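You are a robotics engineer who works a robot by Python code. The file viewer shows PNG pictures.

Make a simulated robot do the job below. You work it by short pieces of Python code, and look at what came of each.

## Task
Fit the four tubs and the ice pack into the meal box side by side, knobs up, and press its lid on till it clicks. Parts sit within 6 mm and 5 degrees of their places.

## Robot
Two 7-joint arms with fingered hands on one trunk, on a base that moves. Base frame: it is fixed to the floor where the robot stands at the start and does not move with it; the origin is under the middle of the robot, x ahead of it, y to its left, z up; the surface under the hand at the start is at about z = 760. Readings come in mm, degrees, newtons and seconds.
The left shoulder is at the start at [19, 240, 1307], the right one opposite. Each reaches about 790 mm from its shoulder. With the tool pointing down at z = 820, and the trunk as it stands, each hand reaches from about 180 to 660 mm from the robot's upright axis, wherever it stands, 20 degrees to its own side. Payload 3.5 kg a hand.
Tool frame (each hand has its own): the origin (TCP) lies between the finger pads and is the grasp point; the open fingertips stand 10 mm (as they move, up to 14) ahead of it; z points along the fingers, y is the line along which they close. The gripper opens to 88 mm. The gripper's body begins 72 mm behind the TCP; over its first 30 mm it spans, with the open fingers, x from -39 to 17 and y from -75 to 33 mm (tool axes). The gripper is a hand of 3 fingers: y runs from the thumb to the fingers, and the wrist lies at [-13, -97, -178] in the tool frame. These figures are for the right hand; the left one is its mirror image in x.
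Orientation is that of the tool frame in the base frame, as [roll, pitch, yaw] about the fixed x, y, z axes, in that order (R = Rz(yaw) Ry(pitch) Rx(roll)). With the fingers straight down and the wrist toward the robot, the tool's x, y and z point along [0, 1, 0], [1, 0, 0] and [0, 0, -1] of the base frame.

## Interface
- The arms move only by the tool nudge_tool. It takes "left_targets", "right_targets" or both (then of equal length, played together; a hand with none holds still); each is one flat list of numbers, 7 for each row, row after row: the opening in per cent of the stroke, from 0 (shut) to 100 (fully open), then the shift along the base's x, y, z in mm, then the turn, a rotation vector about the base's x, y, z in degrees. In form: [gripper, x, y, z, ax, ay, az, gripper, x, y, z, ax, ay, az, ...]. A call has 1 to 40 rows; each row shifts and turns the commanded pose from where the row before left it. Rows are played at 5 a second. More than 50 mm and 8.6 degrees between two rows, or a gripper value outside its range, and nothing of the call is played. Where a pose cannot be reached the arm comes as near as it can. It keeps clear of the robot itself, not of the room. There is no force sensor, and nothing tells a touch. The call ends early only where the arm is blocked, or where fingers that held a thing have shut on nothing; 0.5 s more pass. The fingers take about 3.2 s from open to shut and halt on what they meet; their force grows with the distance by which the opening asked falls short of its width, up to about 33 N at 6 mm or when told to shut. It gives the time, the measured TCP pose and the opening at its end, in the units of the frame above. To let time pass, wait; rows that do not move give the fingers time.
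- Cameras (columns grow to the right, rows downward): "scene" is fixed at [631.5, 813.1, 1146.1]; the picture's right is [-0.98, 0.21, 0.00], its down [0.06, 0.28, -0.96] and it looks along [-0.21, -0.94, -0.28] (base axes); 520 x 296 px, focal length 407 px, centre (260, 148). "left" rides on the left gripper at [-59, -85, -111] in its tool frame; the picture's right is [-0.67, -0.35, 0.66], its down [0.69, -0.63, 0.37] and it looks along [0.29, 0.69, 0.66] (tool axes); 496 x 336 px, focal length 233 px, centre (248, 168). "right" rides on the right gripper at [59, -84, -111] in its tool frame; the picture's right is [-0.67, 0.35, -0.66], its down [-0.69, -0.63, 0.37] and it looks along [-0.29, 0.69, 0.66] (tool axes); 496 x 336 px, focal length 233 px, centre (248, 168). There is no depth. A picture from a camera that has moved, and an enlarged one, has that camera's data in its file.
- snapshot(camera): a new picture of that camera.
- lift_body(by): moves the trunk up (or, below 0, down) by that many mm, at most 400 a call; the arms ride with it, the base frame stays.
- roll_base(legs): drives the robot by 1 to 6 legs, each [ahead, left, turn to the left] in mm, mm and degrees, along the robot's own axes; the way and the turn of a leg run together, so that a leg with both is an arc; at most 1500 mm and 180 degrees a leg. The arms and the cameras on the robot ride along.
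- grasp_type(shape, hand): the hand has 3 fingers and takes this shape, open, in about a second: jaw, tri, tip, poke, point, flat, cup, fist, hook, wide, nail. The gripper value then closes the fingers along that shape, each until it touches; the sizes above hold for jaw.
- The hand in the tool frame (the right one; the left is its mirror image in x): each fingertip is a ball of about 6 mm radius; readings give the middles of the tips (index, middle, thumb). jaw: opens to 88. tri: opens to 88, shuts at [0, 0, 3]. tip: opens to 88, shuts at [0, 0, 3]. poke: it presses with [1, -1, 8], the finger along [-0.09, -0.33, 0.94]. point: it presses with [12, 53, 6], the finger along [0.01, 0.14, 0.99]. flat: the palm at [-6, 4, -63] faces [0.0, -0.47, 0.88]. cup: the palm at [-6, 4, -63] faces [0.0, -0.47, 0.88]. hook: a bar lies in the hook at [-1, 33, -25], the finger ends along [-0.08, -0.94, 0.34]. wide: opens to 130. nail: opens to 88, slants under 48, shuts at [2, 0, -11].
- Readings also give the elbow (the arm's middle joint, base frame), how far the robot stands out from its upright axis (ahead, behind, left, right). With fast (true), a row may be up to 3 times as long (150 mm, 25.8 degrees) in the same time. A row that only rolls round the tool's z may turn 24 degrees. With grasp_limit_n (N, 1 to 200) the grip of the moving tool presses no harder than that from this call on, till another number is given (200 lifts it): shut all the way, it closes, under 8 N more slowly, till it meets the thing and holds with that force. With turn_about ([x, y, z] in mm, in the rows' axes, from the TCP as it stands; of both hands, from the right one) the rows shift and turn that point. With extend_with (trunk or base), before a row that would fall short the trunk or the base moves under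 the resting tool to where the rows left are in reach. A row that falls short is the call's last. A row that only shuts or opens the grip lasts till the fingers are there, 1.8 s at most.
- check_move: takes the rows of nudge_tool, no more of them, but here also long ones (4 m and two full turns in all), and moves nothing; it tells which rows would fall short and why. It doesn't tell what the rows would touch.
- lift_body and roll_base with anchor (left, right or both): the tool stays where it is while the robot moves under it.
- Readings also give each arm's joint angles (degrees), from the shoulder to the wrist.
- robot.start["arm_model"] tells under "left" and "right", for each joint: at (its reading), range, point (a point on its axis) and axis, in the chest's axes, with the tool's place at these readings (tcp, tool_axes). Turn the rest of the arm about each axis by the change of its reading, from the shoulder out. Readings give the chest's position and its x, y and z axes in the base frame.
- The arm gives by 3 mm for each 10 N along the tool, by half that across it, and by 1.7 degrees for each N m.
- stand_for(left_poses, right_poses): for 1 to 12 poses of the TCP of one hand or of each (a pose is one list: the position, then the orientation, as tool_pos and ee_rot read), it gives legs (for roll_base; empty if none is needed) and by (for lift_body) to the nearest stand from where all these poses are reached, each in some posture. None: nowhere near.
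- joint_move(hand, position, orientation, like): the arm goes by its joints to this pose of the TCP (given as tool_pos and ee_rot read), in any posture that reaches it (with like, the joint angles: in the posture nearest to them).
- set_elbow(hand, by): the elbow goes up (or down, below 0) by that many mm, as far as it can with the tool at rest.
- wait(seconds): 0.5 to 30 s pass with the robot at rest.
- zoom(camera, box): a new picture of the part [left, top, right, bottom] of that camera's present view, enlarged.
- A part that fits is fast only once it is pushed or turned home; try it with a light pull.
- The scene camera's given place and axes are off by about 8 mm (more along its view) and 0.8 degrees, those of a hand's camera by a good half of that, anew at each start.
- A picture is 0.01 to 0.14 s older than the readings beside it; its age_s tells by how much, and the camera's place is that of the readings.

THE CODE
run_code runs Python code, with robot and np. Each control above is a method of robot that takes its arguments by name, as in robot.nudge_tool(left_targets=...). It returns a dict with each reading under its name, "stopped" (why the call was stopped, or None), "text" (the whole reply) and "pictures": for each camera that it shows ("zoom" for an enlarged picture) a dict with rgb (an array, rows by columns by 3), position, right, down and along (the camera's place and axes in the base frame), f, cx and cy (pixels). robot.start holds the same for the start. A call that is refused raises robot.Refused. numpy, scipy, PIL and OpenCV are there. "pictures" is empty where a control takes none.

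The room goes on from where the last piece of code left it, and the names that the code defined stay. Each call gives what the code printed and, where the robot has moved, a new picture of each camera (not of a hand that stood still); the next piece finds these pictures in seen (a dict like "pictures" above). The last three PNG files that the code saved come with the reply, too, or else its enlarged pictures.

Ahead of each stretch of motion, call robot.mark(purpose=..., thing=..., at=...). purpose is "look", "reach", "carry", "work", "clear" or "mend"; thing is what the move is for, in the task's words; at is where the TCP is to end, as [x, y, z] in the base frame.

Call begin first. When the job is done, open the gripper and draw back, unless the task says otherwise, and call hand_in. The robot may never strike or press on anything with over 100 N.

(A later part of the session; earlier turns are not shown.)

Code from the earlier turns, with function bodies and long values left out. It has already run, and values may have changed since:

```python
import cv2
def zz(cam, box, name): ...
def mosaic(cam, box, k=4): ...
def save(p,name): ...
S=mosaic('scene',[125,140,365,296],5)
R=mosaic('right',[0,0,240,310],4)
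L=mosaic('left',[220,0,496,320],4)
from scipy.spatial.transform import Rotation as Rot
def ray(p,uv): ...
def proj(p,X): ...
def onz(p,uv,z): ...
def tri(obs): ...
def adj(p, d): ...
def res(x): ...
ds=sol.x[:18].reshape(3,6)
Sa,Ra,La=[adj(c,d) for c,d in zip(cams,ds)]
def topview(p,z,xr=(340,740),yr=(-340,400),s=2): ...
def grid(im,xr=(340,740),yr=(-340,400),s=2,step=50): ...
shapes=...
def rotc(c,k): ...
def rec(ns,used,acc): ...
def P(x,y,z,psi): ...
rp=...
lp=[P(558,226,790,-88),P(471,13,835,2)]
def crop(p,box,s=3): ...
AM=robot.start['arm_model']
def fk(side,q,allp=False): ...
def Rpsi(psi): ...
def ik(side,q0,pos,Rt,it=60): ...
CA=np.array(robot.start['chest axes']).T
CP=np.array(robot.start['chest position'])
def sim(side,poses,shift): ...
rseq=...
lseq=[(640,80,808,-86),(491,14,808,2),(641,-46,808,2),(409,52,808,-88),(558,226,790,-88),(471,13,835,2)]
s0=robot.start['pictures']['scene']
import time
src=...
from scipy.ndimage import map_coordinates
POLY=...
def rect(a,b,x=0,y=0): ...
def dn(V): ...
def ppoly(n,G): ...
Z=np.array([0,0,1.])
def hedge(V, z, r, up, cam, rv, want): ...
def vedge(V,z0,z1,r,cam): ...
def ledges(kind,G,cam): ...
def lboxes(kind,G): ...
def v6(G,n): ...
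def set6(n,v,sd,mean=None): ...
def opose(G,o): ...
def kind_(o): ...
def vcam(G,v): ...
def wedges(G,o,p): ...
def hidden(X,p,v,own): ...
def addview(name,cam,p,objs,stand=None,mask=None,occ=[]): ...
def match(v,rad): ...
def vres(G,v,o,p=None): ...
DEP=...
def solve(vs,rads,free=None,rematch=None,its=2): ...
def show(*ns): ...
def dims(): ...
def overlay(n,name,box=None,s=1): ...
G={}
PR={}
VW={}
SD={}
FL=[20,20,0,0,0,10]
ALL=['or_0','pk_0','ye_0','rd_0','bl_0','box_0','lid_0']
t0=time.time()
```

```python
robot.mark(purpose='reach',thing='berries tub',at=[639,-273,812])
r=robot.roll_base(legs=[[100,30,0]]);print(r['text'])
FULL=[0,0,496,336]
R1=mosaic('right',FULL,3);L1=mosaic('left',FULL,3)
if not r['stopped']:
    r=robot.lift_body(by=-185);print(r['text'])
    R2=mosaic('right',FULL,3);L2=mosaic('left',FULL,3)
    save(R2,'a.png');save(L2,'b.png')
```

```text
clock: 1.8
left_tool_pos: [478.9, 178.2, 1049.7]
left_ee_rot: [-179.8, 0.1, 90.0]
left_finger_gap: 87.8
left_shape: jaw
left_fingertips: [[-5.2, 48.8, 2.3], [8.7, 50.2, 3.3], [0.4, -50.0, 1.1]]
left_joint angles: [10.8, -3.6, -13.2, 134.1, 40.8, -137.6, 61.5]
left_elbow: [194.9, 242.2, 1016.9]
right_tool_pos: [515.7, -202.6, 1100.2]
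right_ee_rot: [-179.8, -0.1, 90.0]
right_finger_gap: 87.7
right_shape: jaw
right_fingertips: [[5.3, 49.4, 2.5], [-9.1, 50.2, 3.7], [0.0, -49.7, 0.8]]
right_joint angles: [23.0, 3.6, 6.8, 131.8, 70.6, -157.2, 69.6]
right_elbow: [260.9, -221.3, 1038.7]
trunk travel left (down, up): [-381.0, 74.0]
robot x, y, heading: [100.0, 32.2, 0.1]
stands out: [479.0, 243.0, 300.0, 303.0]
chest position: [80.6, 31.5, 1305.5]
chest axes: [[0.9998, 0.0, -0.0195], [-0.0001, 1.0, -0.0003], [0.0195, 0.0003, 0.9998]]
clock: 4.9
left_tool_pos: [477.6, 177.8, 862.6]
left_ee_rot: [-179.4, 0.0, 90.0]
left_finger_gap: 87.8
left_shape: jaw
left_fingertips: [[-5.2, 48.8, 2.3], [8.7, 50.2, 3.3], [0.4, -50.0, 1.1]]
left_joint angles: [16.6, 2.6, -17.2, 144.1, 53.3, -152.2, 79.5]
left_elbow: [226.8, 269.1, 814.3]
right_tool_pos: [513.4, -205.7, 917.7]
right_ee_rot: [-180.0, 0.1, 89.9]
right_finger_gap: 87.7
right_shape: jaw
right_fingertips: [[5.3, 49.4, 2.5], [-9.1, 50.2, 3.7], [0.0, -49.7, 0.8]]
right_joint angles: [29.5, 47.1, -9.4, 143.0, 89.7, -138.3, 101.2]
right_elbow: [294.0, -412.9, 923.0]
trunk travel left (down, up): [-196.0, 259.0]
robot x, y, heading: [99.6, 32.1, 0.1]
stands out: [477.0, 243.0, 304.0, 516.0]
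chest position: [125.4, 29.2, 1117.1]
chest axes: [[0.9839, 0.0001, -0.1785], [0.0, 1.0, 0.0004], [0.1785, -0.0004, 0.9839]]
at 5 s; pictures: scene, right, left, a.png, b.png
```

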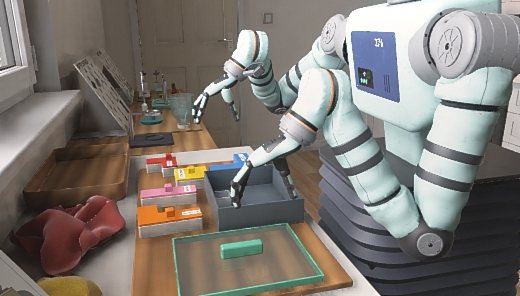

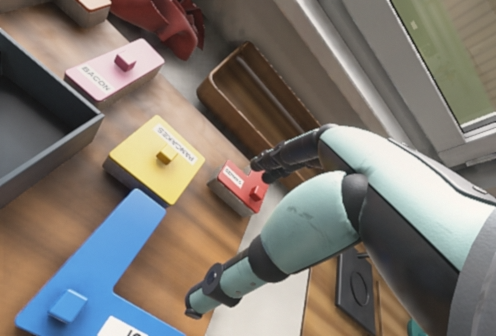

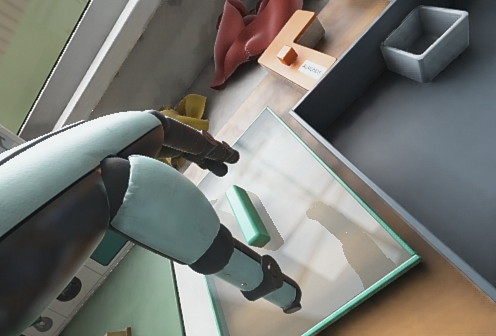

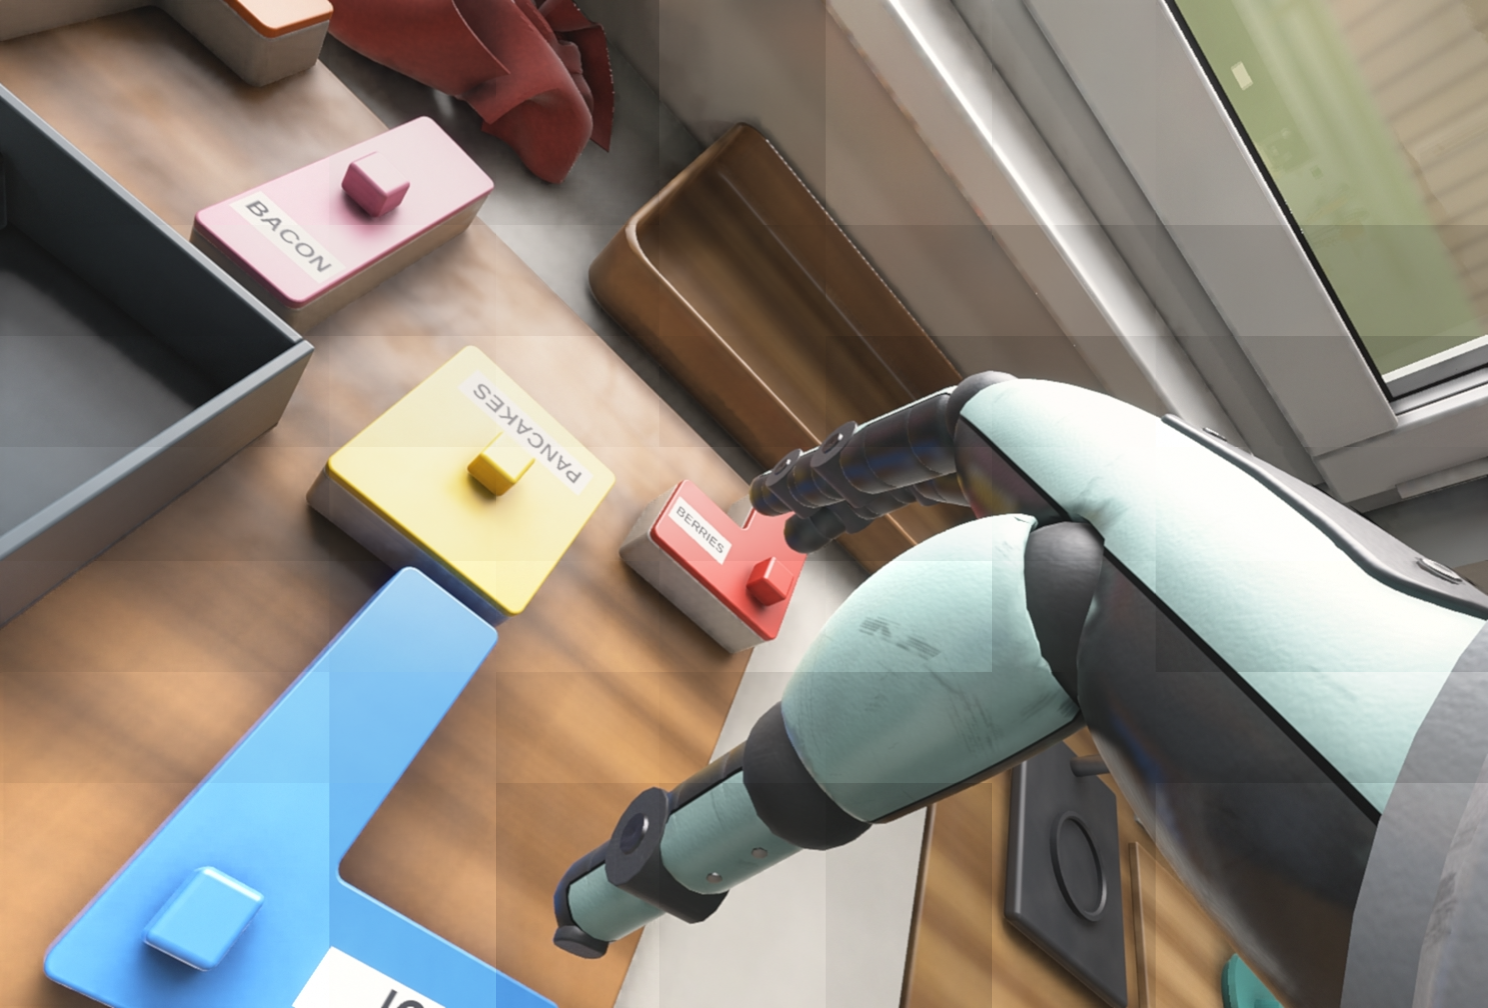

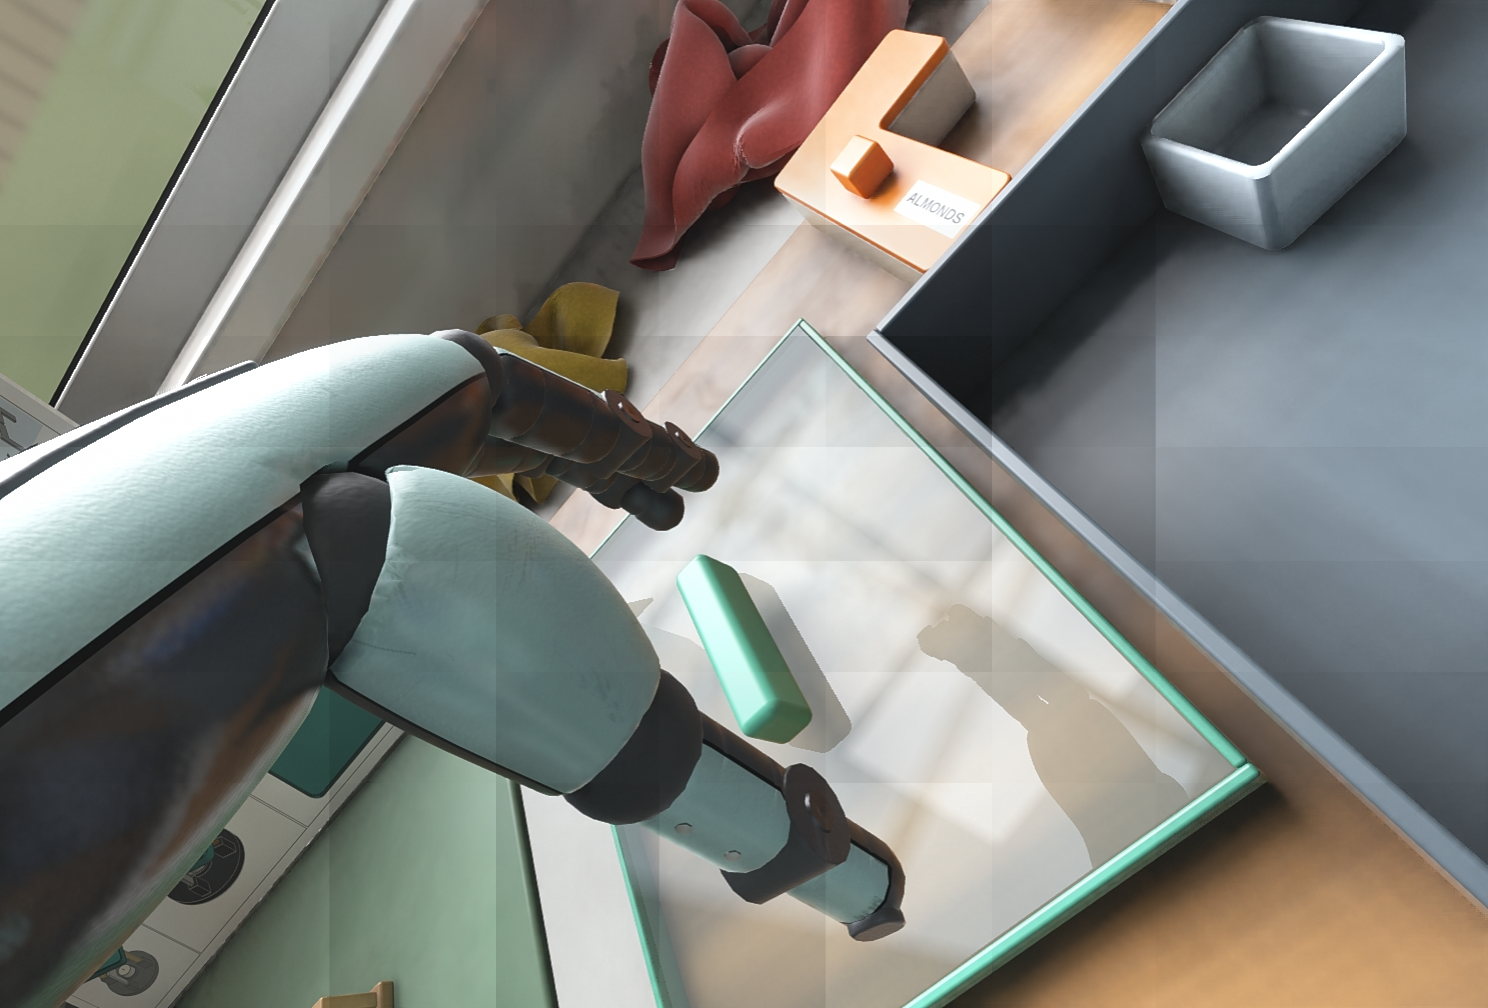

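```python
SB=[125,140,365,296]
S2=mosaic('scene',SB,5)
def sc(poly,k): return [(x*k,y*k) for x,y in poly]
MR=[[(1488,560),(1170,400),(990,360),(830,415),(740,485),(785,560),(860,570),(770,690),(735,745),(630,785),(545,880),(548,960),(610,965),(720,925),(870,850),(1080,730),(1340,1008),(1488,1008)]]
ML=[[(1488-x-10,y-25) for x,y in MR[0]]]
addview('R1','right',R1,ALL,mask=MR);addview('L1','left',L1,ALL,mask=ML);addview('R2','right',R2,ALL,mask=MR);addview('L2','left',L2,ALL,mask=ML);addview('S2','scene',S2,ALL)
overlay('L1','a.png');overlay('L2','b.png');overlay('S2','c.png')
```

```text
at 5 s; pictures: a.png, b.png, c.png
```

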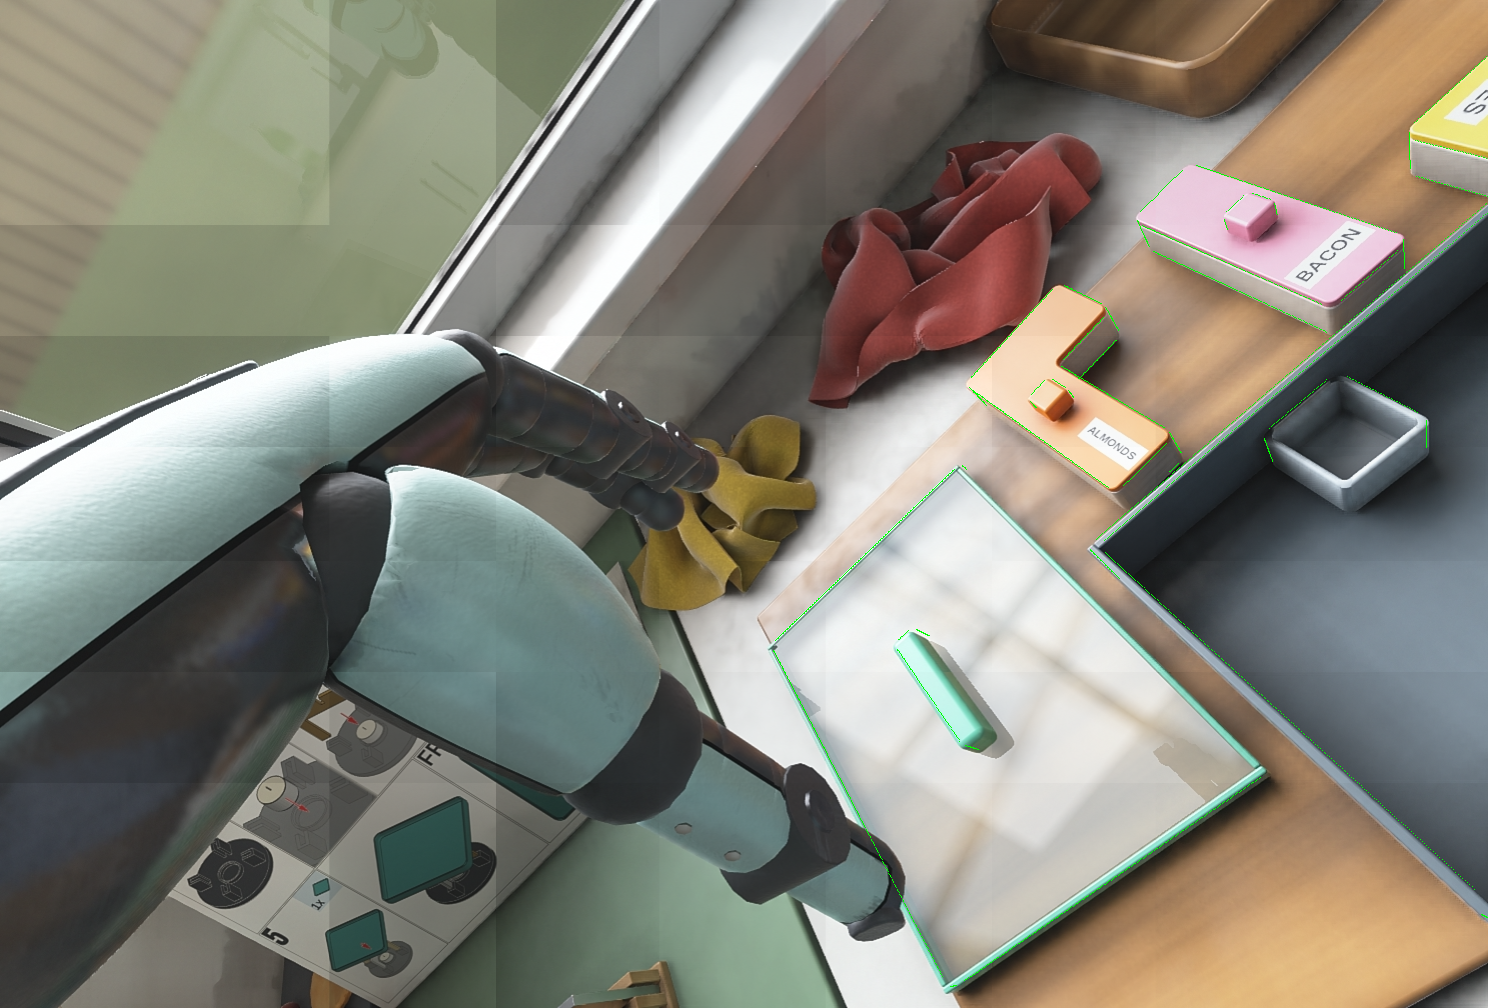

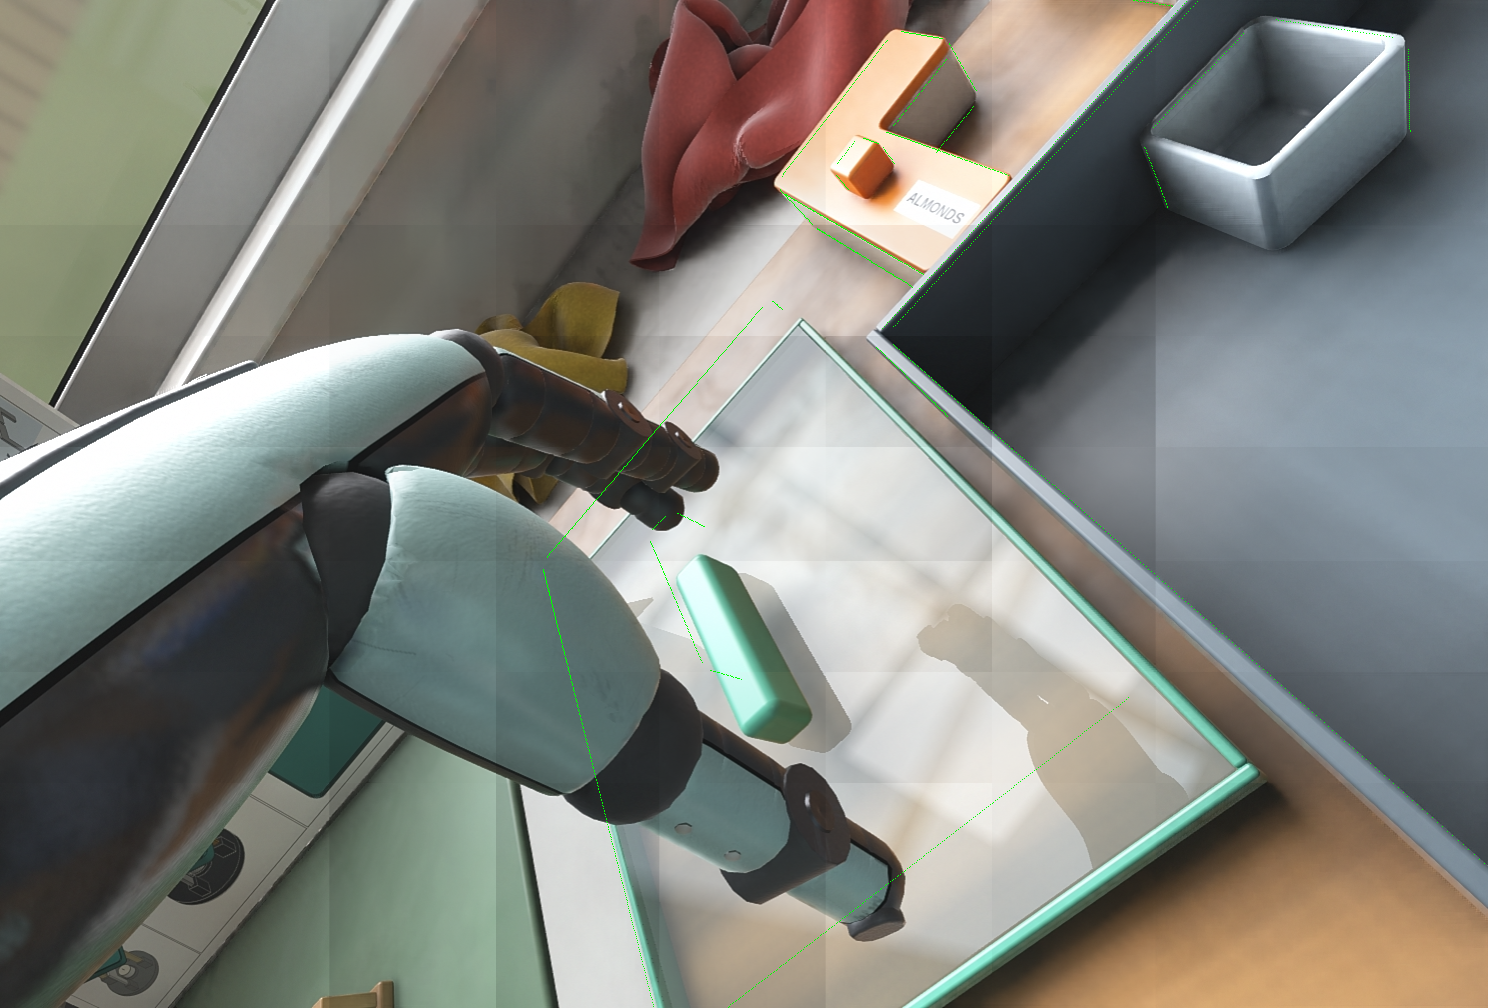

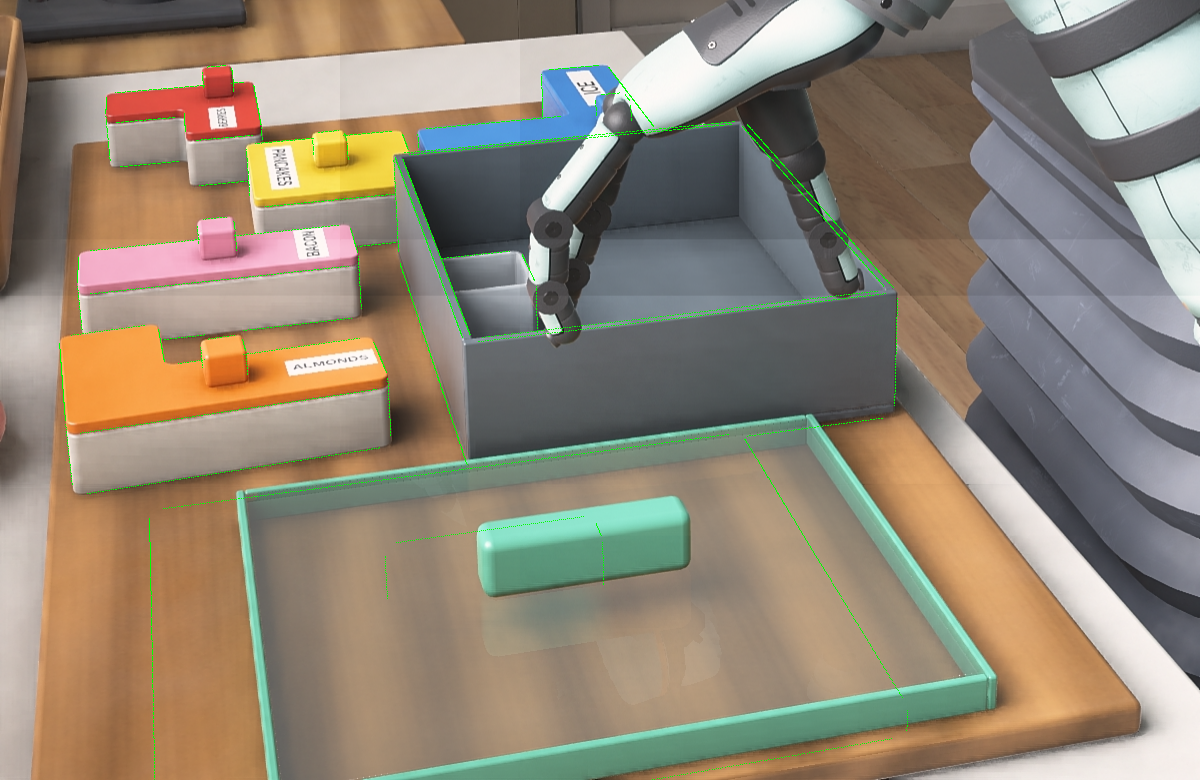

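```python
pS=vcam(G,VW['S2'])
a=onz(pS,(237,492),782.5);b=onz(pS,(996,676),782.5);print((a+b)/2)
set6('lid_1',[*((a+b)/2)[:2],0,0,0,91.5],FL)
CUR=[o if o!='lid_0' else 'lid_1' for o in ALL]
for n in ['R2','L2']: VW[n]['objs']=list(CUR)
addview('S2','scene',S2,CUR,mask=[[(700,0),(600,90),(520,210),(525,350),(600,350),(650,150),(735,110),(820,305),(875,300),(830,100),(950,0)]])
for n in ['R0','L0','R1','L1','R2','L2']: set6('v'+n,np.zeros(6),[.4,.4,.4,.08,.08,.08])
VS=['S0','R0','L0','R1','L1','R2','L2','S2']
solve(VS,[8,6,4,3])
dims();show(*CUR,'camscene','camright','camleft',*['v'+n for n in VS if n[0]!='S'])
ST=r
def tpose(side,r=None):
    r=r or ST
    return np.array(r[side+'_tool_pos']),Rot.from_euler('xyz',r[side+'_ee_rot'],degrees=True).as_matrix()
for side,n in [('right','R2'),('left','L2'),('left','S2')]:
    t,Rm=tpose(side);X=np.array(ST[side+'_fingertips'])@Rm.T+t
    print(n,proj(vcam(G,VW[n]),X).tolist(),proj(VW[n]['p'],X))
```

```text
[527.9 219.4 782.5]
{'S0': (1036, 0.34), 'R0': (803, 0.29), 'L0': (764, 0.4), 'R1': (602, 0.31), 'L1': (525, 0.43), 'R2': (503, 0.31), 'L2': (296, 0.53), 'S2': (814, 0.35)}
{'zb': 773.61, 'c': 40.18, 'g': 1.76, 'kw': 15.88, 'h': 29.48, 'rt': 0.9, 'rb': 0.47, 'lt': 4.55, 'rv': 3.72, 'kh': 14.09, 'kr': 2.1, 'bx': 169.55, 'by': 209.65, 'bt': 3.49, 'bh': 53.55, 'cw': 38.64, 'cx': 60.82, 'ch': 35.35, 'lx': 177.84, 'ly': 217.94, 'lh': 11.0, 'hx': 15.88, 'hy': 69.58, 'hh': 33.34, 'hr': 3.09}
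or_0 [641.46, 79.69, 0.0, 0.0, 0.0, 5.11] +- [2.15, 2.07, 0.0, 0.0, 0.0, 0.17]
pk_0 [642.56, -45.56, 0.0, 0.0, 0.0, 1.85] +- [2.2, 2.07, 0.0, 0.0, 0.0, 0.18]
ye_0 [586.81, -148.8, 0.0, 0.0, 0.0, 1.45] +- [2.24, 2.06, 0.0, 0.0, 0.0, 0.22]
rd_0 [639.21, -271.31, 0.0, 0.0, 0.0, 1.8] +- [2.38, 2.14, 0.0, 0.0, 0.0, 0.24]
bl_0 [440.42, -172.1, 0.0, 0.0, 0.0, 1.82] +- [2.24, 2.04, 0.0, 0.0, 0.0, 0.17]
box_0 [472.84, 14.37, 0.0, 0.0, 0.0, 1.75] +- [2.13, 2.0, 0.0, 0.0, 0.0, 0.15]
lid_1 [528.23, 220.11, 0.0, 0.0, 0.0, 91.91] +- [2.13, 2.07, 0.0, 0.0, 0.0, 0.21]
camscene [1.25, -7.62, 6.14, -0.49, 0.33, 0.61] +- [2.76, 1.86, 2.54, 0.03, 0.14, 0.06]
camright [0.17, -0.52, 1.43, 0.35, 0.31, 0.43] +- [1.92, 2.03, 2.16, 0.12, 0.09, 0.11]
camleft [2.36, 2.72, 5.72, -0.18, -0.31, -0.35] +- [1.92, 1.95, 2.1, 0.11, 0.1, 0.12]
vR0 [0.27, -0.04, -0.27, 0.06, 0.0, -0.03] +- [0.34, 0.34, 0.33, 0.05, 0.06, 0.05]
vL0 [-0.31, 0.09, -0.19, -0.01, -0.02, -0.03] +- [0.34, 0.34, 0.33, 0.06, 0.06, 0.06]
vR1 [0.14, -0.28, 0.56, 0.05, 0.12, 0.04] +- [0.33, 0.35, 0.31, 0.05, 0.06, 0.05]
vL1 [0.29, -0.28, 0.43, 0.03, 0.01, -0.01] +- [0.34, 0.34, 0.32, 0.06, 0.06, 0.06]
vR2 [-0.4, 0.3, -0.28, -0.09, -0.1, 0.01] +- [0.33, 0.33, 0.33, 0.06, 0.06, 0.05]
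vL2 [0.06, 0.24, -0.18, -0.03, -0.02, 0.02] +- [0.33, 0.33, 0.33, 0.06, 0.06, 0.06]
R2 [[774.7826153999036, 490.43022396396367], [807.9286605694139, 527.1541280747022], [615.0027483532423, 882.8594714180883]] [[776.5 486.8]
 [809.2 523.6]
 [615.  872.5]]
L2 [[702.9423629548547, 475.49875995771527], [669.220656832046, 510.70246481881935], [865.7674586249875, 879.8890483186653]] [[709.5 490.4]
 [676.6 524.5]
 [873.1 881.9]]
S2 [[560.9015141571208, 310.2504765555356], [563.9546562111848, 330.2364935134082], [841.6880456007893, 282.39969872549307]] [[574.2 302.3]
 [577.1 321.7]
 [853.2 278.3]]
at 5 s; pictures: none, as the robot has not moved
```

```python
from scipy.ndimage import gaussian_filter1d
def rows_for(side,wps,R1,g0,g1=None,vmax=38,wmax=8.0,blend=14,rot=(0,1),gr=(0,1),start=None,nmin=2):
    t0,R0=start or tpose(side)
    Wp=np.vstack([t0]+[np.array(w,float) for w in wps]);sl=np.r_[0,np.cumsum(np.linalg.norm(np.diff(Wp,axis=0),axis=1)+1e-6)]
    N=400;u=np.linspace(0,1,N);Pp=np.c_[[np.interp(u*sl[-1],sl,Wp[:,i]) for i in range(3)]].T
    if len(wps)>1 and blend>0:
        E=np.vstack([2*Pp[0]-Pp[:0:-1],Pp,2*Pp[-1]-Pp[-2::-1]]);Pp=gaussian_filter1d(E,min(90,blend/sl[-1]*N),axis=0)[N-1:2*N-1]
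    rv=np.degrees(Rot.from_matrix(R1@R0.T).as_rotvec()) if R1 is not None else np.zeros(3)
    fr=np.clip((u-rot[0])/(rot[1]-rot[0]),0,1)
    cost=np.maximum(np.linalg.norm(np.diff(Pp,axis=0),axis=1)/vmax,np.diff(fr)*np.linalg.norm(rv)/wmax)+1e-9
    T=np.r_[0,np.cumsum(cost)];n=nmin
    while True:
        w=np.minimum(1,np.minimum(np.arange(n)+.7,np.arange(n)[::-1]+.6)/2.2)
        if w.sum()>=T[-1]:break
        n+=1
    tt=np.r_[0,np.cumsum(w)]/w.sum()*T[-1]
    Q=np.c_[[np.interp(tt,T,Pp[:,i]) for i in range(3)]].T;F=np.interp(tt,T,fr)
    g1=g0 if g1 is None else g1
    gg=g0+(g1-g0)*np.clip((np.arange(1,n+1)/n-gr[0])/(gr[1]-gr[0]),0,1)
    return np.c_[gg,np.diff(Q,axis=0),np.diff(F)[:,None]*rv]
def play(side,rows,**kw):
    global ST
    ST=robot.nudge_tool(**{side+'_targets':[float(x) for x in np.array(rows,float).ravel()]},**kw)
    print('t',ST['clock'],'stopped',ST['stopped'],*[(k,ST[side+'_'+k]) for k in('tool_pos','ee_rot','finger_gap','fingertips','joint angles','elbow')],ST['chest position'])
    ex=[l for l in ST['text'].split('\n') if l.split(':')[0] not in robot.start]
    if ex:print(ex)
    return ST
def chk(side,rows):
    t=robot.check_move(**{side+'_targets':[float(x) for x in np.array(rows,float).ravel()]})['text'];print(t);return t
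def grasp_xy(side,o,psi,off=-1.5):
    t,_=opose(G,o);return t[:2]-(Rpsi(psi)@[off if side=='right' else -off,0,0])[:2]
psi=G['rd_0.5']-90;xy=grasp_xy('right','rd_0',psi)
rows=rows_for('right',[[xy[0]-10,xy[1]+5,868],[*xy,840]],Rpsi(psi),100,38,gr=(0,.8),rot=(0,.92))
print(rows);t=chk('right',rows)
```

```text
[[ 94.5   3.6  -1.8  -1.5   0.   -0.   -2.4]
 [ 88.9   8.6  -4.5  -3.7   0.   -0.   -5.8]
 [ 83.4  11.2  -5.8  -4.7   0.   -0.   -7.5]
 [ 77.9  11.2  -5.8  -4.7   0.   -0.   -7.5]
 [ 72.3  11.2  -5.8  -4.7   0.   -0.   -7.5]
 [ 66.8  11.2  -5.8  -4.7   0.   -0.   -7.5]
 [ 61.2  11.2  -5.8  -4.7   0.   -0.   -7.5]
 [ 55.7  11.2  -5.8  -4.7   0.   -0.   -7.5]
 [ 50.2  11.2  -5.8  -4.8   0.   -0.   -7.5]
 [ 44.6  10.9  -5.6  -5.    0.   -0.   -7.5]
 [ 39.1   9.8  -5.1  -6.3   0.   -0.   -7.5]
 [ 38.    7.6  -3.9  -8.9   0.   -0.   -7.5]
 [ 38.    5.1  -2.6 -10.2   0.   -0.   -4.7]
 [ 38.    3.5  -1.8  -8.9   0.   -0.   -0. ]]
every row is in reach
right fingertips at the last pose, as now bent (base frame): [[647.0, -318.0, 838.0], [633.0, -320.0, 837.0], [639.0, -220.0, 839.0]]
at 5 s; pictures: scene
```

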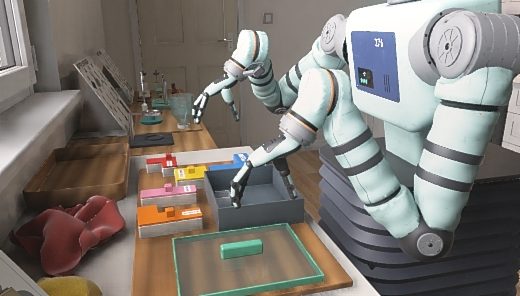

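```python
robot.mark(purpose='reach',thing='berries tub',at=[float(xy[0]),float(xy[1]),814])
play('right',rows)
R3=mosaic('right',FULL,3);S3=mosaic('scene',[125,100,365,296],5)
addview('R3','right',R3,CUR);overlay('R3','a.png');save(crop(S3,(50,50,450,400),3),'b.png')
ST3=ST
```

```text
t 9.0 stopped None ('tool_pos', [641.4, -269.1, 840.0]) ('ee_rot', [-179.9, -0.1, 2.0]) ('finger_gap', 34.2) ('fingertips', [[5.3, 23.2, 2.9], [-8.8, 23.4, 2.7], [-0.3, -23.5, 2.0]]) ('joint angles', [116.7, 45.6, -135.7, 91.2, 117.8, -82.7, 172.4]) ('elbow', [460.9, -291.5, 1228.6]) [127.6, 28.9, 1117.8]
["right joints allow a turn about the tool's z of: [10.0, -360.0]"]
at 9 s; pictures: scene, right, a.png, b.png
```

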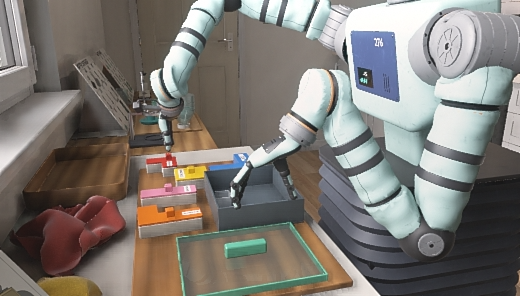

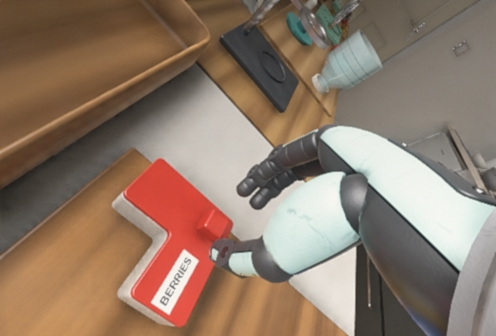

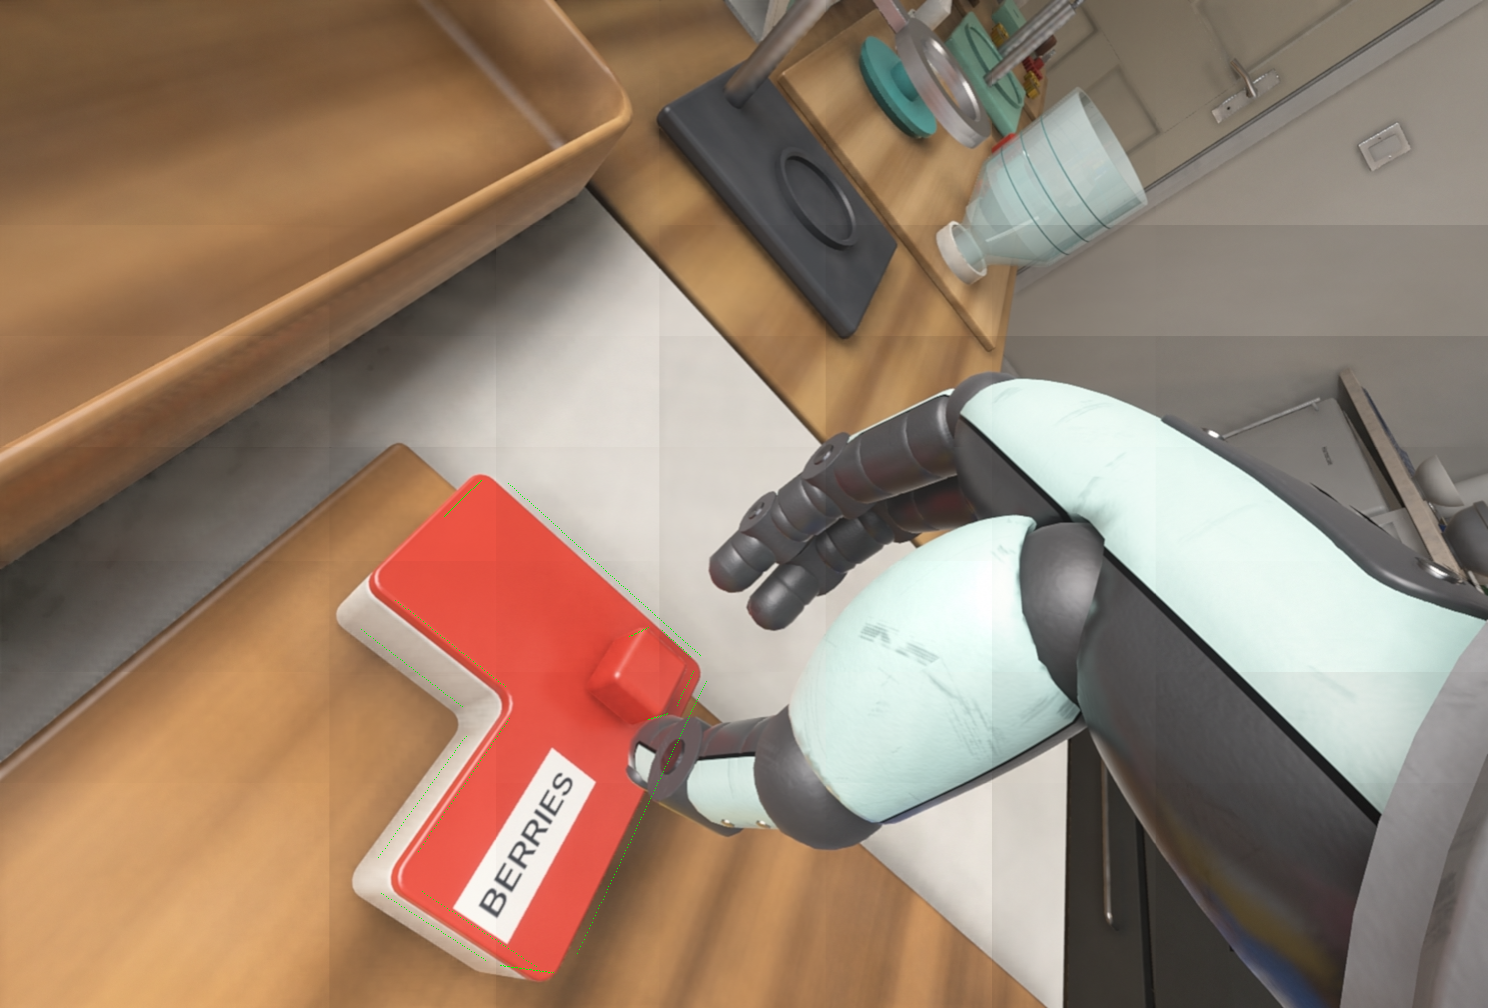

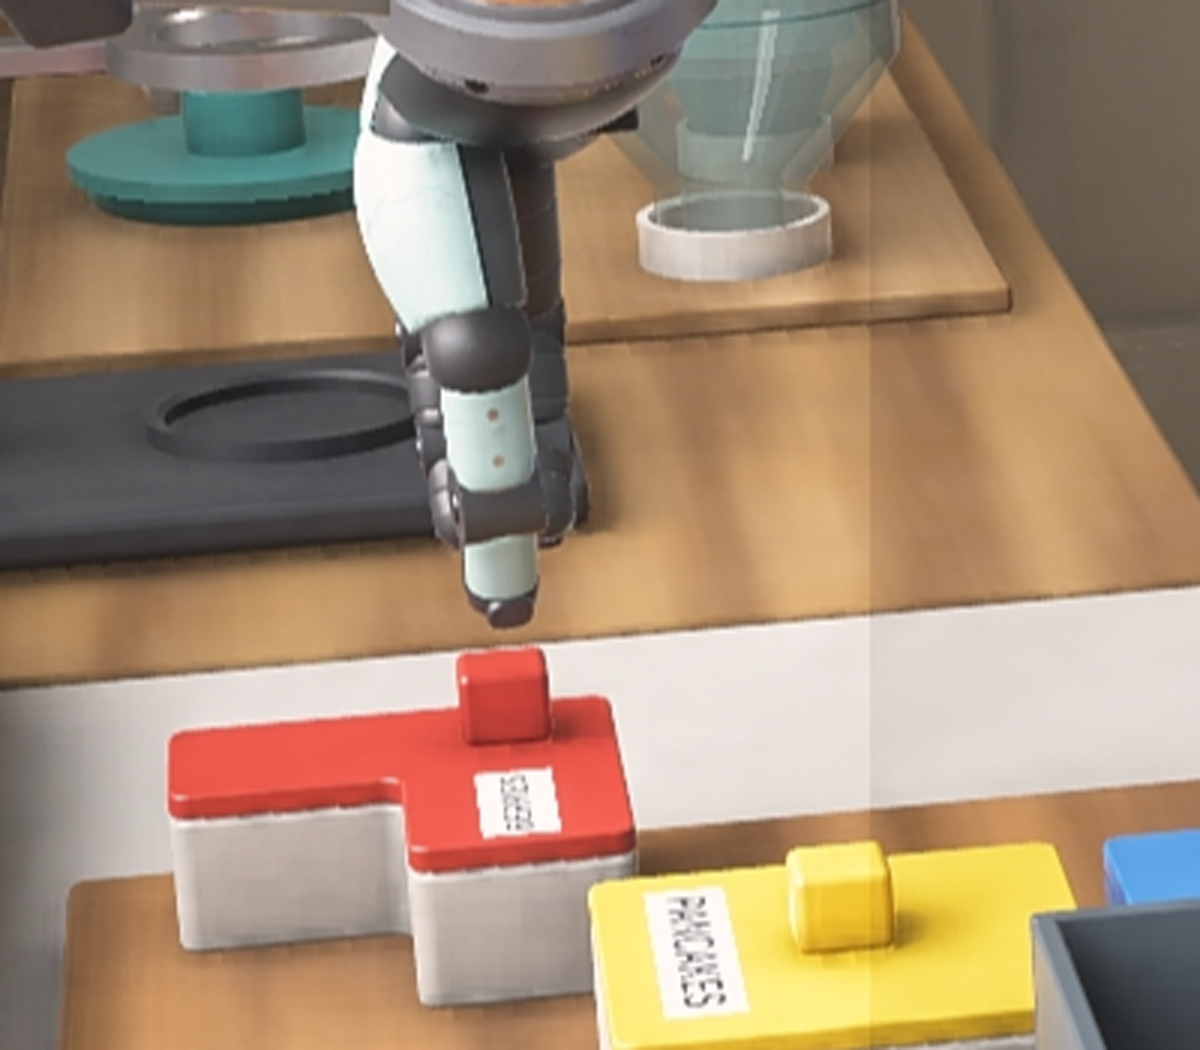

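```python
src=src.replace("            Hm=np.zeros((len(keys),)*2)","""            for fn,ks in EXTRA:
                r=fn();J={}
                for k in filter(fr,ks): G[k]+=1e-3;J[k]=(fn()-r)/1e-3;G[k]-=1e-3;keys.setdefault(k,len(keys))
                if J: blocks.append((r,np.ones(len(r)),J))
            Hm=np.zeros((len(keys),)*2)""")
exec(src);EXTRA=[]
def k6(*ns): return [n+'.%d'%i for n in ns for i in range(6)]
def tips(side,r=None):
    r=r or ST;t,Rm=tpose(side,r);return np.array(r[side+'_fingertips'])@Rm.T+t
MR3=[[(1488,560),(1170,400),(990,360),(830,425),(740,500),(703,570),(760,635),(800,640),(780,700),(640,708),(620,775),(720,845),(870,860),(1080,730),(1340,1008),(1488,1008)]]
addview('R3','right',R3,['rd_0'],mask=MR3)
set6('vR3',np.zeros(6),[5,5,5,.2,.2,.2]);solve(['R3'],[20,12,7,4],free=['vR3']);show('vR3')
set6('vR3',v6(G,'vR3'),[.4,.4,.4,.08,.08,.08],np.zeros(6))
VS.append('R3');solve(VS,[3],rematch=[],its=4);solve(VS,[3,3])
dims();show(*CUR,'camscene','camright','camleft',*['v'+n for n in VS if n[0]!='S'])
def drawtips(p,X,box,s,name):
    im=crop(p,box,s).copy()
    for x in X:
        u=(proj(p,x)-box[:2])*s;rr=6*p['f']/((x-p['position'])@p['along'])*s
        cv2.circle(im,(int(u[0]),int(u[1])),int(rr),(0,255,0),1);cv2.circle(im,(int(u[0]),int(u[1])),2,(0,255,0),-1)
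    if name: save(im,name)
    return im
drawtips(adj(R3,v6(G,'camright')),tips('right'),(600,480,880,820),3,'a.png')
pS3=adj(S3,v6(G,'camscene'))
drawtips(pS3,tips('right'),(150,160,300,310),6,'b.png');drawtips(pS3,tips('left'),(500,400,900,570),3,'c.png');print(ST['left_tool_pos'],ST['left_ee_rot'])
```

```text
{'R3': (95, 0.22)}
vR3 [2.0, 0.27, 2.45, 0.06, 0.07, -0.11] +- [0.53, 0.53, 0.31, 0.16, 0.17, 0.13]
{'S0': (1036, 0.34), 'R0': (803, 0.28), 'L0': (764, 0.37), 'R1': (602, 0.3), 'L1': (525, 0.42), 'R2': (503, 0.31), 'L2': (296, 0.51), 'S2': (814, 0.35), 'R3': (95, 0.2)}
{'S0': (1037, 0.32), 'R0': (808, 0.29), 'L0': (771, 0.35), 'R1': (603, 0.3), 'L1': (526, 0.44), 'R2': (504, 0.29), 'L2': (292, 0.4), 'S2': (814, 0.34), 'R3': (95, 0.18)}
{'zb': 773.76, 'c': 40.17, 'g': 1.79, 'kw': 15.97, 'h': 29.41, 'rt': 0.9, 'rb': 0.37, 'lt': 4.55, 'rv': 3.72, 'kh': 14.07, 'kr': 2.26, 'bx': 169.49, 'by': 209.51, 'bt': 3.49, 'bh': 53.4, 'cw': 38.61, 'cx': 60.79, 'ch': 35.21, 'lx': 178.31, 'ly': 217.71, 'lh': 10.98, 'hx': 15.79, 'hy': 69.61, 'hh': 33.14, 'hr': 3.2}
or_0 [643.25, 79.71, 0.0, 0.0, 0.0, 5.21] +- [0.97, 0.78, 0.0, 0.0, 0.0, 0.16]
pk_0 [644.56, -45.44, 0.0, 0.0, 0.0, 1.92] +- [0.75, 0.65, 0.0, 0.0, 0.0, 0.17]
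ye_0 [589.02, -148.68, 0.0, 0.0, 0.0, 1.53] +- [0.57, 0.52, 0.0, 0.0, 0.0, 0.21]
rd_0 [641.58, -271.06, 0.0, 0.0, 0.0, 1.79] +- [0.5, 0.49, 0.0, 0.0, 0.0, 0.18]
bl_0 [442.72, -172.2, 0.0, 0.0, 0.0, 1.94] +- [0.53, 0.52, 0.0, 0.0, 0.0, 0.15]
box_0 [474.83, 14.22, 0.0, 0.0, 0.0, 1.84] +- [0.83, 0.66, 0.0, 0.0, 0.0, 0.13]
lid_1 [529.85, 219.79, 0.0, 0.0, 0.0, 91.93] +- [1.24, 0.96, 0.0, 0.0, 0.0, 0.19]
camscene [0.73, -7.46, 6.33, -0.49, 0.24, 0.59] +- [2.52, 1.76, 1.94, 0.03, 0.12, 0.05]
camright [0.72, -1.77, 3.05, 0.41, 0.33, 0.36] +- [1.24, 0.88, 1.3, 0.1, 0.09, 0.1]
camleft [2.39, 1.86, 7.3, -0.16, -0.36, -0.47] +- [1.43, 1.05, 1.48, 0.1, 0.09, 0.1]
vR0 [0.27, -0.07, -0.31, 0.05, 0.01, -0.02] +- [0.34, 0.34, 0.32, 0.05, 0.06, 0.05]
vL0 [-0.32, 0.08, -0.17, -0.02, -0.01, -0.01] +- [0.33, 0.34, 0.32, 0.06, 0.06, 0.06]
vR1 [0.11, -0.29, 0.54, 0.05, 0.1, 0.05] +- [0.33, 0.35, 0.3, 0.05, 0.06, 0.05]
vL1 [0.26, -0.24, 0.42, 0.02, 0.0, 0.02] +- [0.33, 0.34, 0.32, 0.06, 0.06, 0.06]
vR2 [-0.34, 0.29, -0.29, -0.08, -0.1, 0.02] +- [0.31, 0.32, 0.3, 0.05, 0.06, 0.05]
vL2 [0.1, 0.19, -0.18, -0.02, -0.02, -0.04] +- [0.32, 0.33, 0.32, 0.06, 0.06, 0.06]
vR3 [-0.02, 0.04, 0.08, 0.01, 0.01, -0.02] +- [0.37, 0.39, 0.37, 0.08, 0.08, 0.08]
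[477.7, 176.1, 861.5] [-179.4, -0.1, 90.0]
at 9 s; pictures: a.png, b.png, c.png
```

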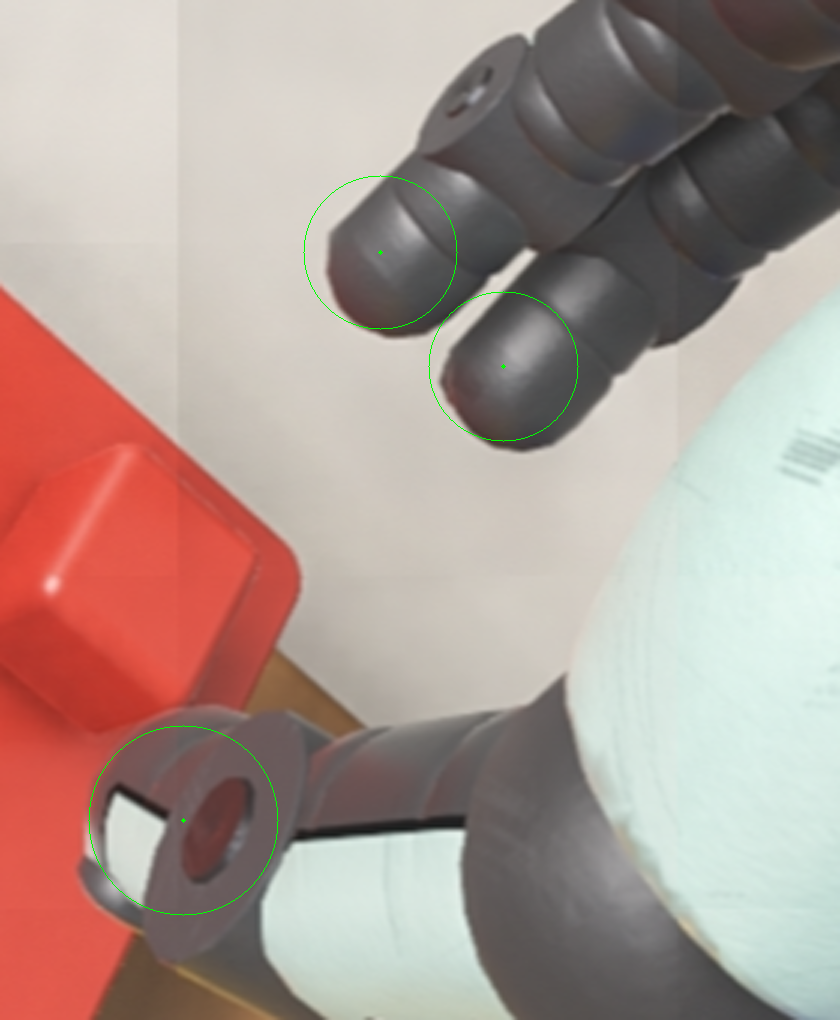

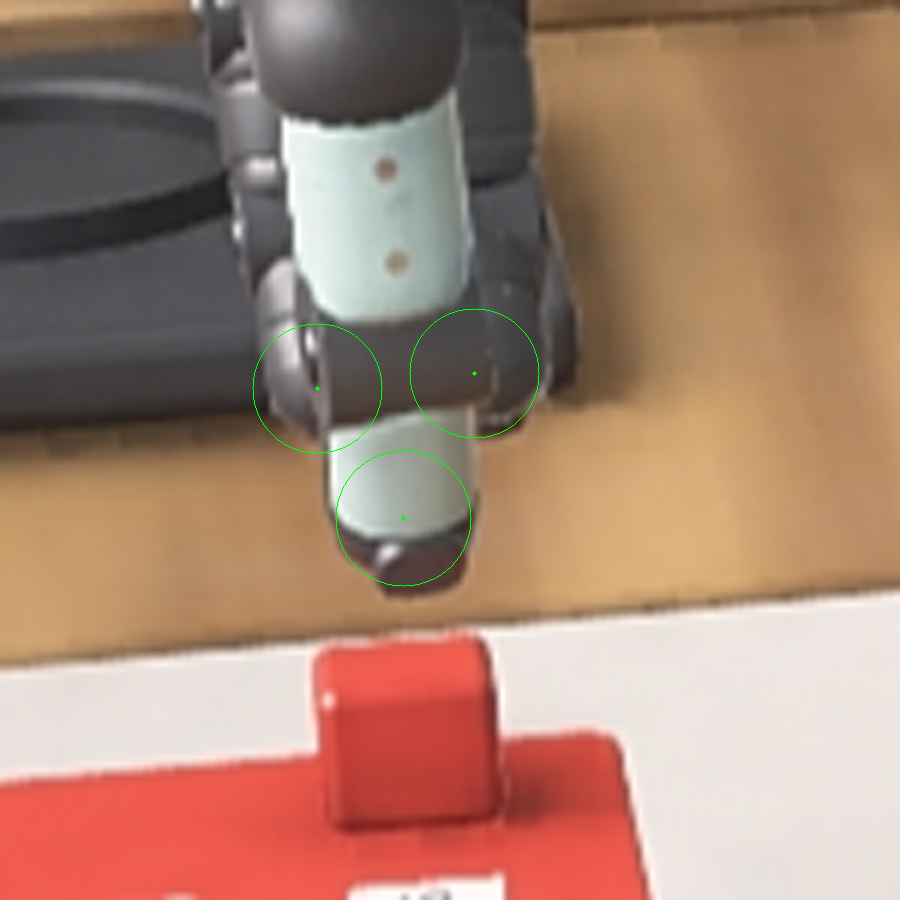

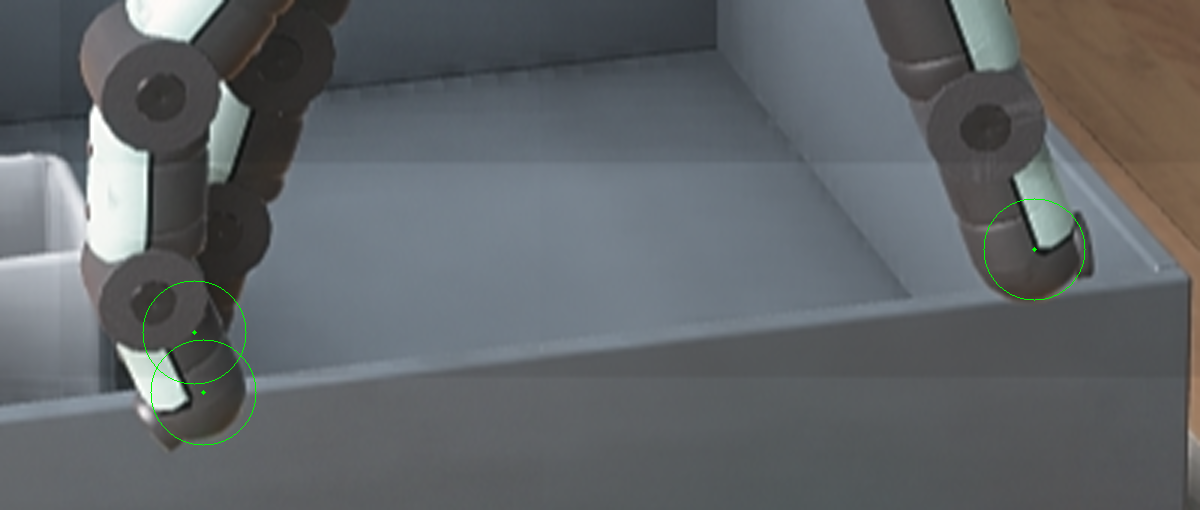

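```python
def addtip(p,cam,X,uv,sd=3):
    X=np.array(X);uv=np.array(uv,float)
    EXTRA.append((lambda: ((proj(adj(p,v6(G,'cam'+cam)),X)-uv)/sd).ravel(),k6('cam'+cam)))
addtip(R3,'right',tips('right',ST3)[:2],[(732,569.3),(771.3,606)])
addtip(L2,'left',tips('left',r)[:2],[(698,469),(661,507)])
addtip(S3,'scene',tips('right',ST3)[2:],[(150+404/6,160+515/6)],1.5)
addtip(S3,'scene',tips('left',ST3)[1:],[(500+194/3,400+390/3),(500+1029/3,400+247/3)],2)
VW['S2']['objs'].remove('lid_1');VW['S2']['occ']=['lid_1']
solve(VS,[3,3]);dims();show('rd_0','box_0','camright','camleft')
psi=G['rd_0.5']-90;xy=grasp_xy('right','rd_0',psi,-1.8);zg=G['zb']+G['h']+10.5
print(xy,zg)
rows=rows_for('right',[[*xy,zg+10],[*xy,zg]],Rpsi(psi),38,30,vmax=12,blend=3,rot=(0,.6))
play('right',rows)
def intool(side,o,r=None):
    t,Rm=tpose(side,r);to,Ro=opose(G,o)
    return Rm.T@(to-t),Rm.T@Ro
print(intool('right','rd_0')[0])
```

```text
{'S0': (1037, 0.32), 'R0': (808, 0.29), 'L0': (770, 0.33), 'R1': (603, 0.32), 'L1': (551, 0.45), 'R2': (503, 0.29), 'L2': (291, 0.28), 'S2': (668, 0.28), 'R3': (95, 0.17)}
{'zb': 773.16, 'c': 40.19, 'g': 1.8, 'kw': 15.95, 'h': 29.35, 'rt': 0.92, 'rb': 0.26, 'lt': 4.58, 'rv': 3.71, 'kh': 14.06, 'kr': 2.23, 'bx': 169.51, 'by': 209.43, 'bt': 3.47, 'bh': 53.28, 'cw': 38.59, 'cx': 60.79, 'ch': 35.1, 'lx': 178.28, 'ly': 217.66, 'lh': 10.52, 'hx': 15.67, 'hy': 69.23, 'hh': 32.97, 'hr': 3.11}
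rd_0 [641.81, -270.61, 0.0, 0.0, 0.0, 1.94] +- [0.37, 0.36, 0.0, 0.0, 0.0, 0.14]
box_0 [474.19, 14.34, 0.0, 0.0, 0.0, 2.0] +- [0.32, 0.37, 0.0, 0.0, 0.0, 0.08]
camright [-0.02, -1.66, 3.13, 0.5, 0.31, 0.25] +- [0.43, 0.4, 0.49, 0.08, 0.08, 0.07]
camleft [3.66, 3.41, 7.42, -0.19, -0.41, -0.66] +- [0.56, 0.46, 0.56, 0.08, 0.09, 0.07]
[ 643.6 -270.5] 813.0175556209089
t 10.3 stopped None ('tool_pos', [644.1, -272.4, 811.9]) ('ee_rot', [-179.9, -0.1, 2.0]) ('finger_gap', 25.7) ('fingertips', [[5.8, 18.9, 3.7], [-9.3, 19.7, 3.6], [-0.2, -19.5, 1.2]]) ('joint angles', [112.8, 43.8, -135.5, 88.3, 115.6, -80.6, 172.4]) ('elbow', [468.2, -287.6, 1206.0]) [127.7, 28.8, 1117.8]
["right joints allow a turn about the tool's z of: [10.0, -360.0]"]
[-2.3 -1.8 38.7]
at 10 s; pictures: scene, right
```

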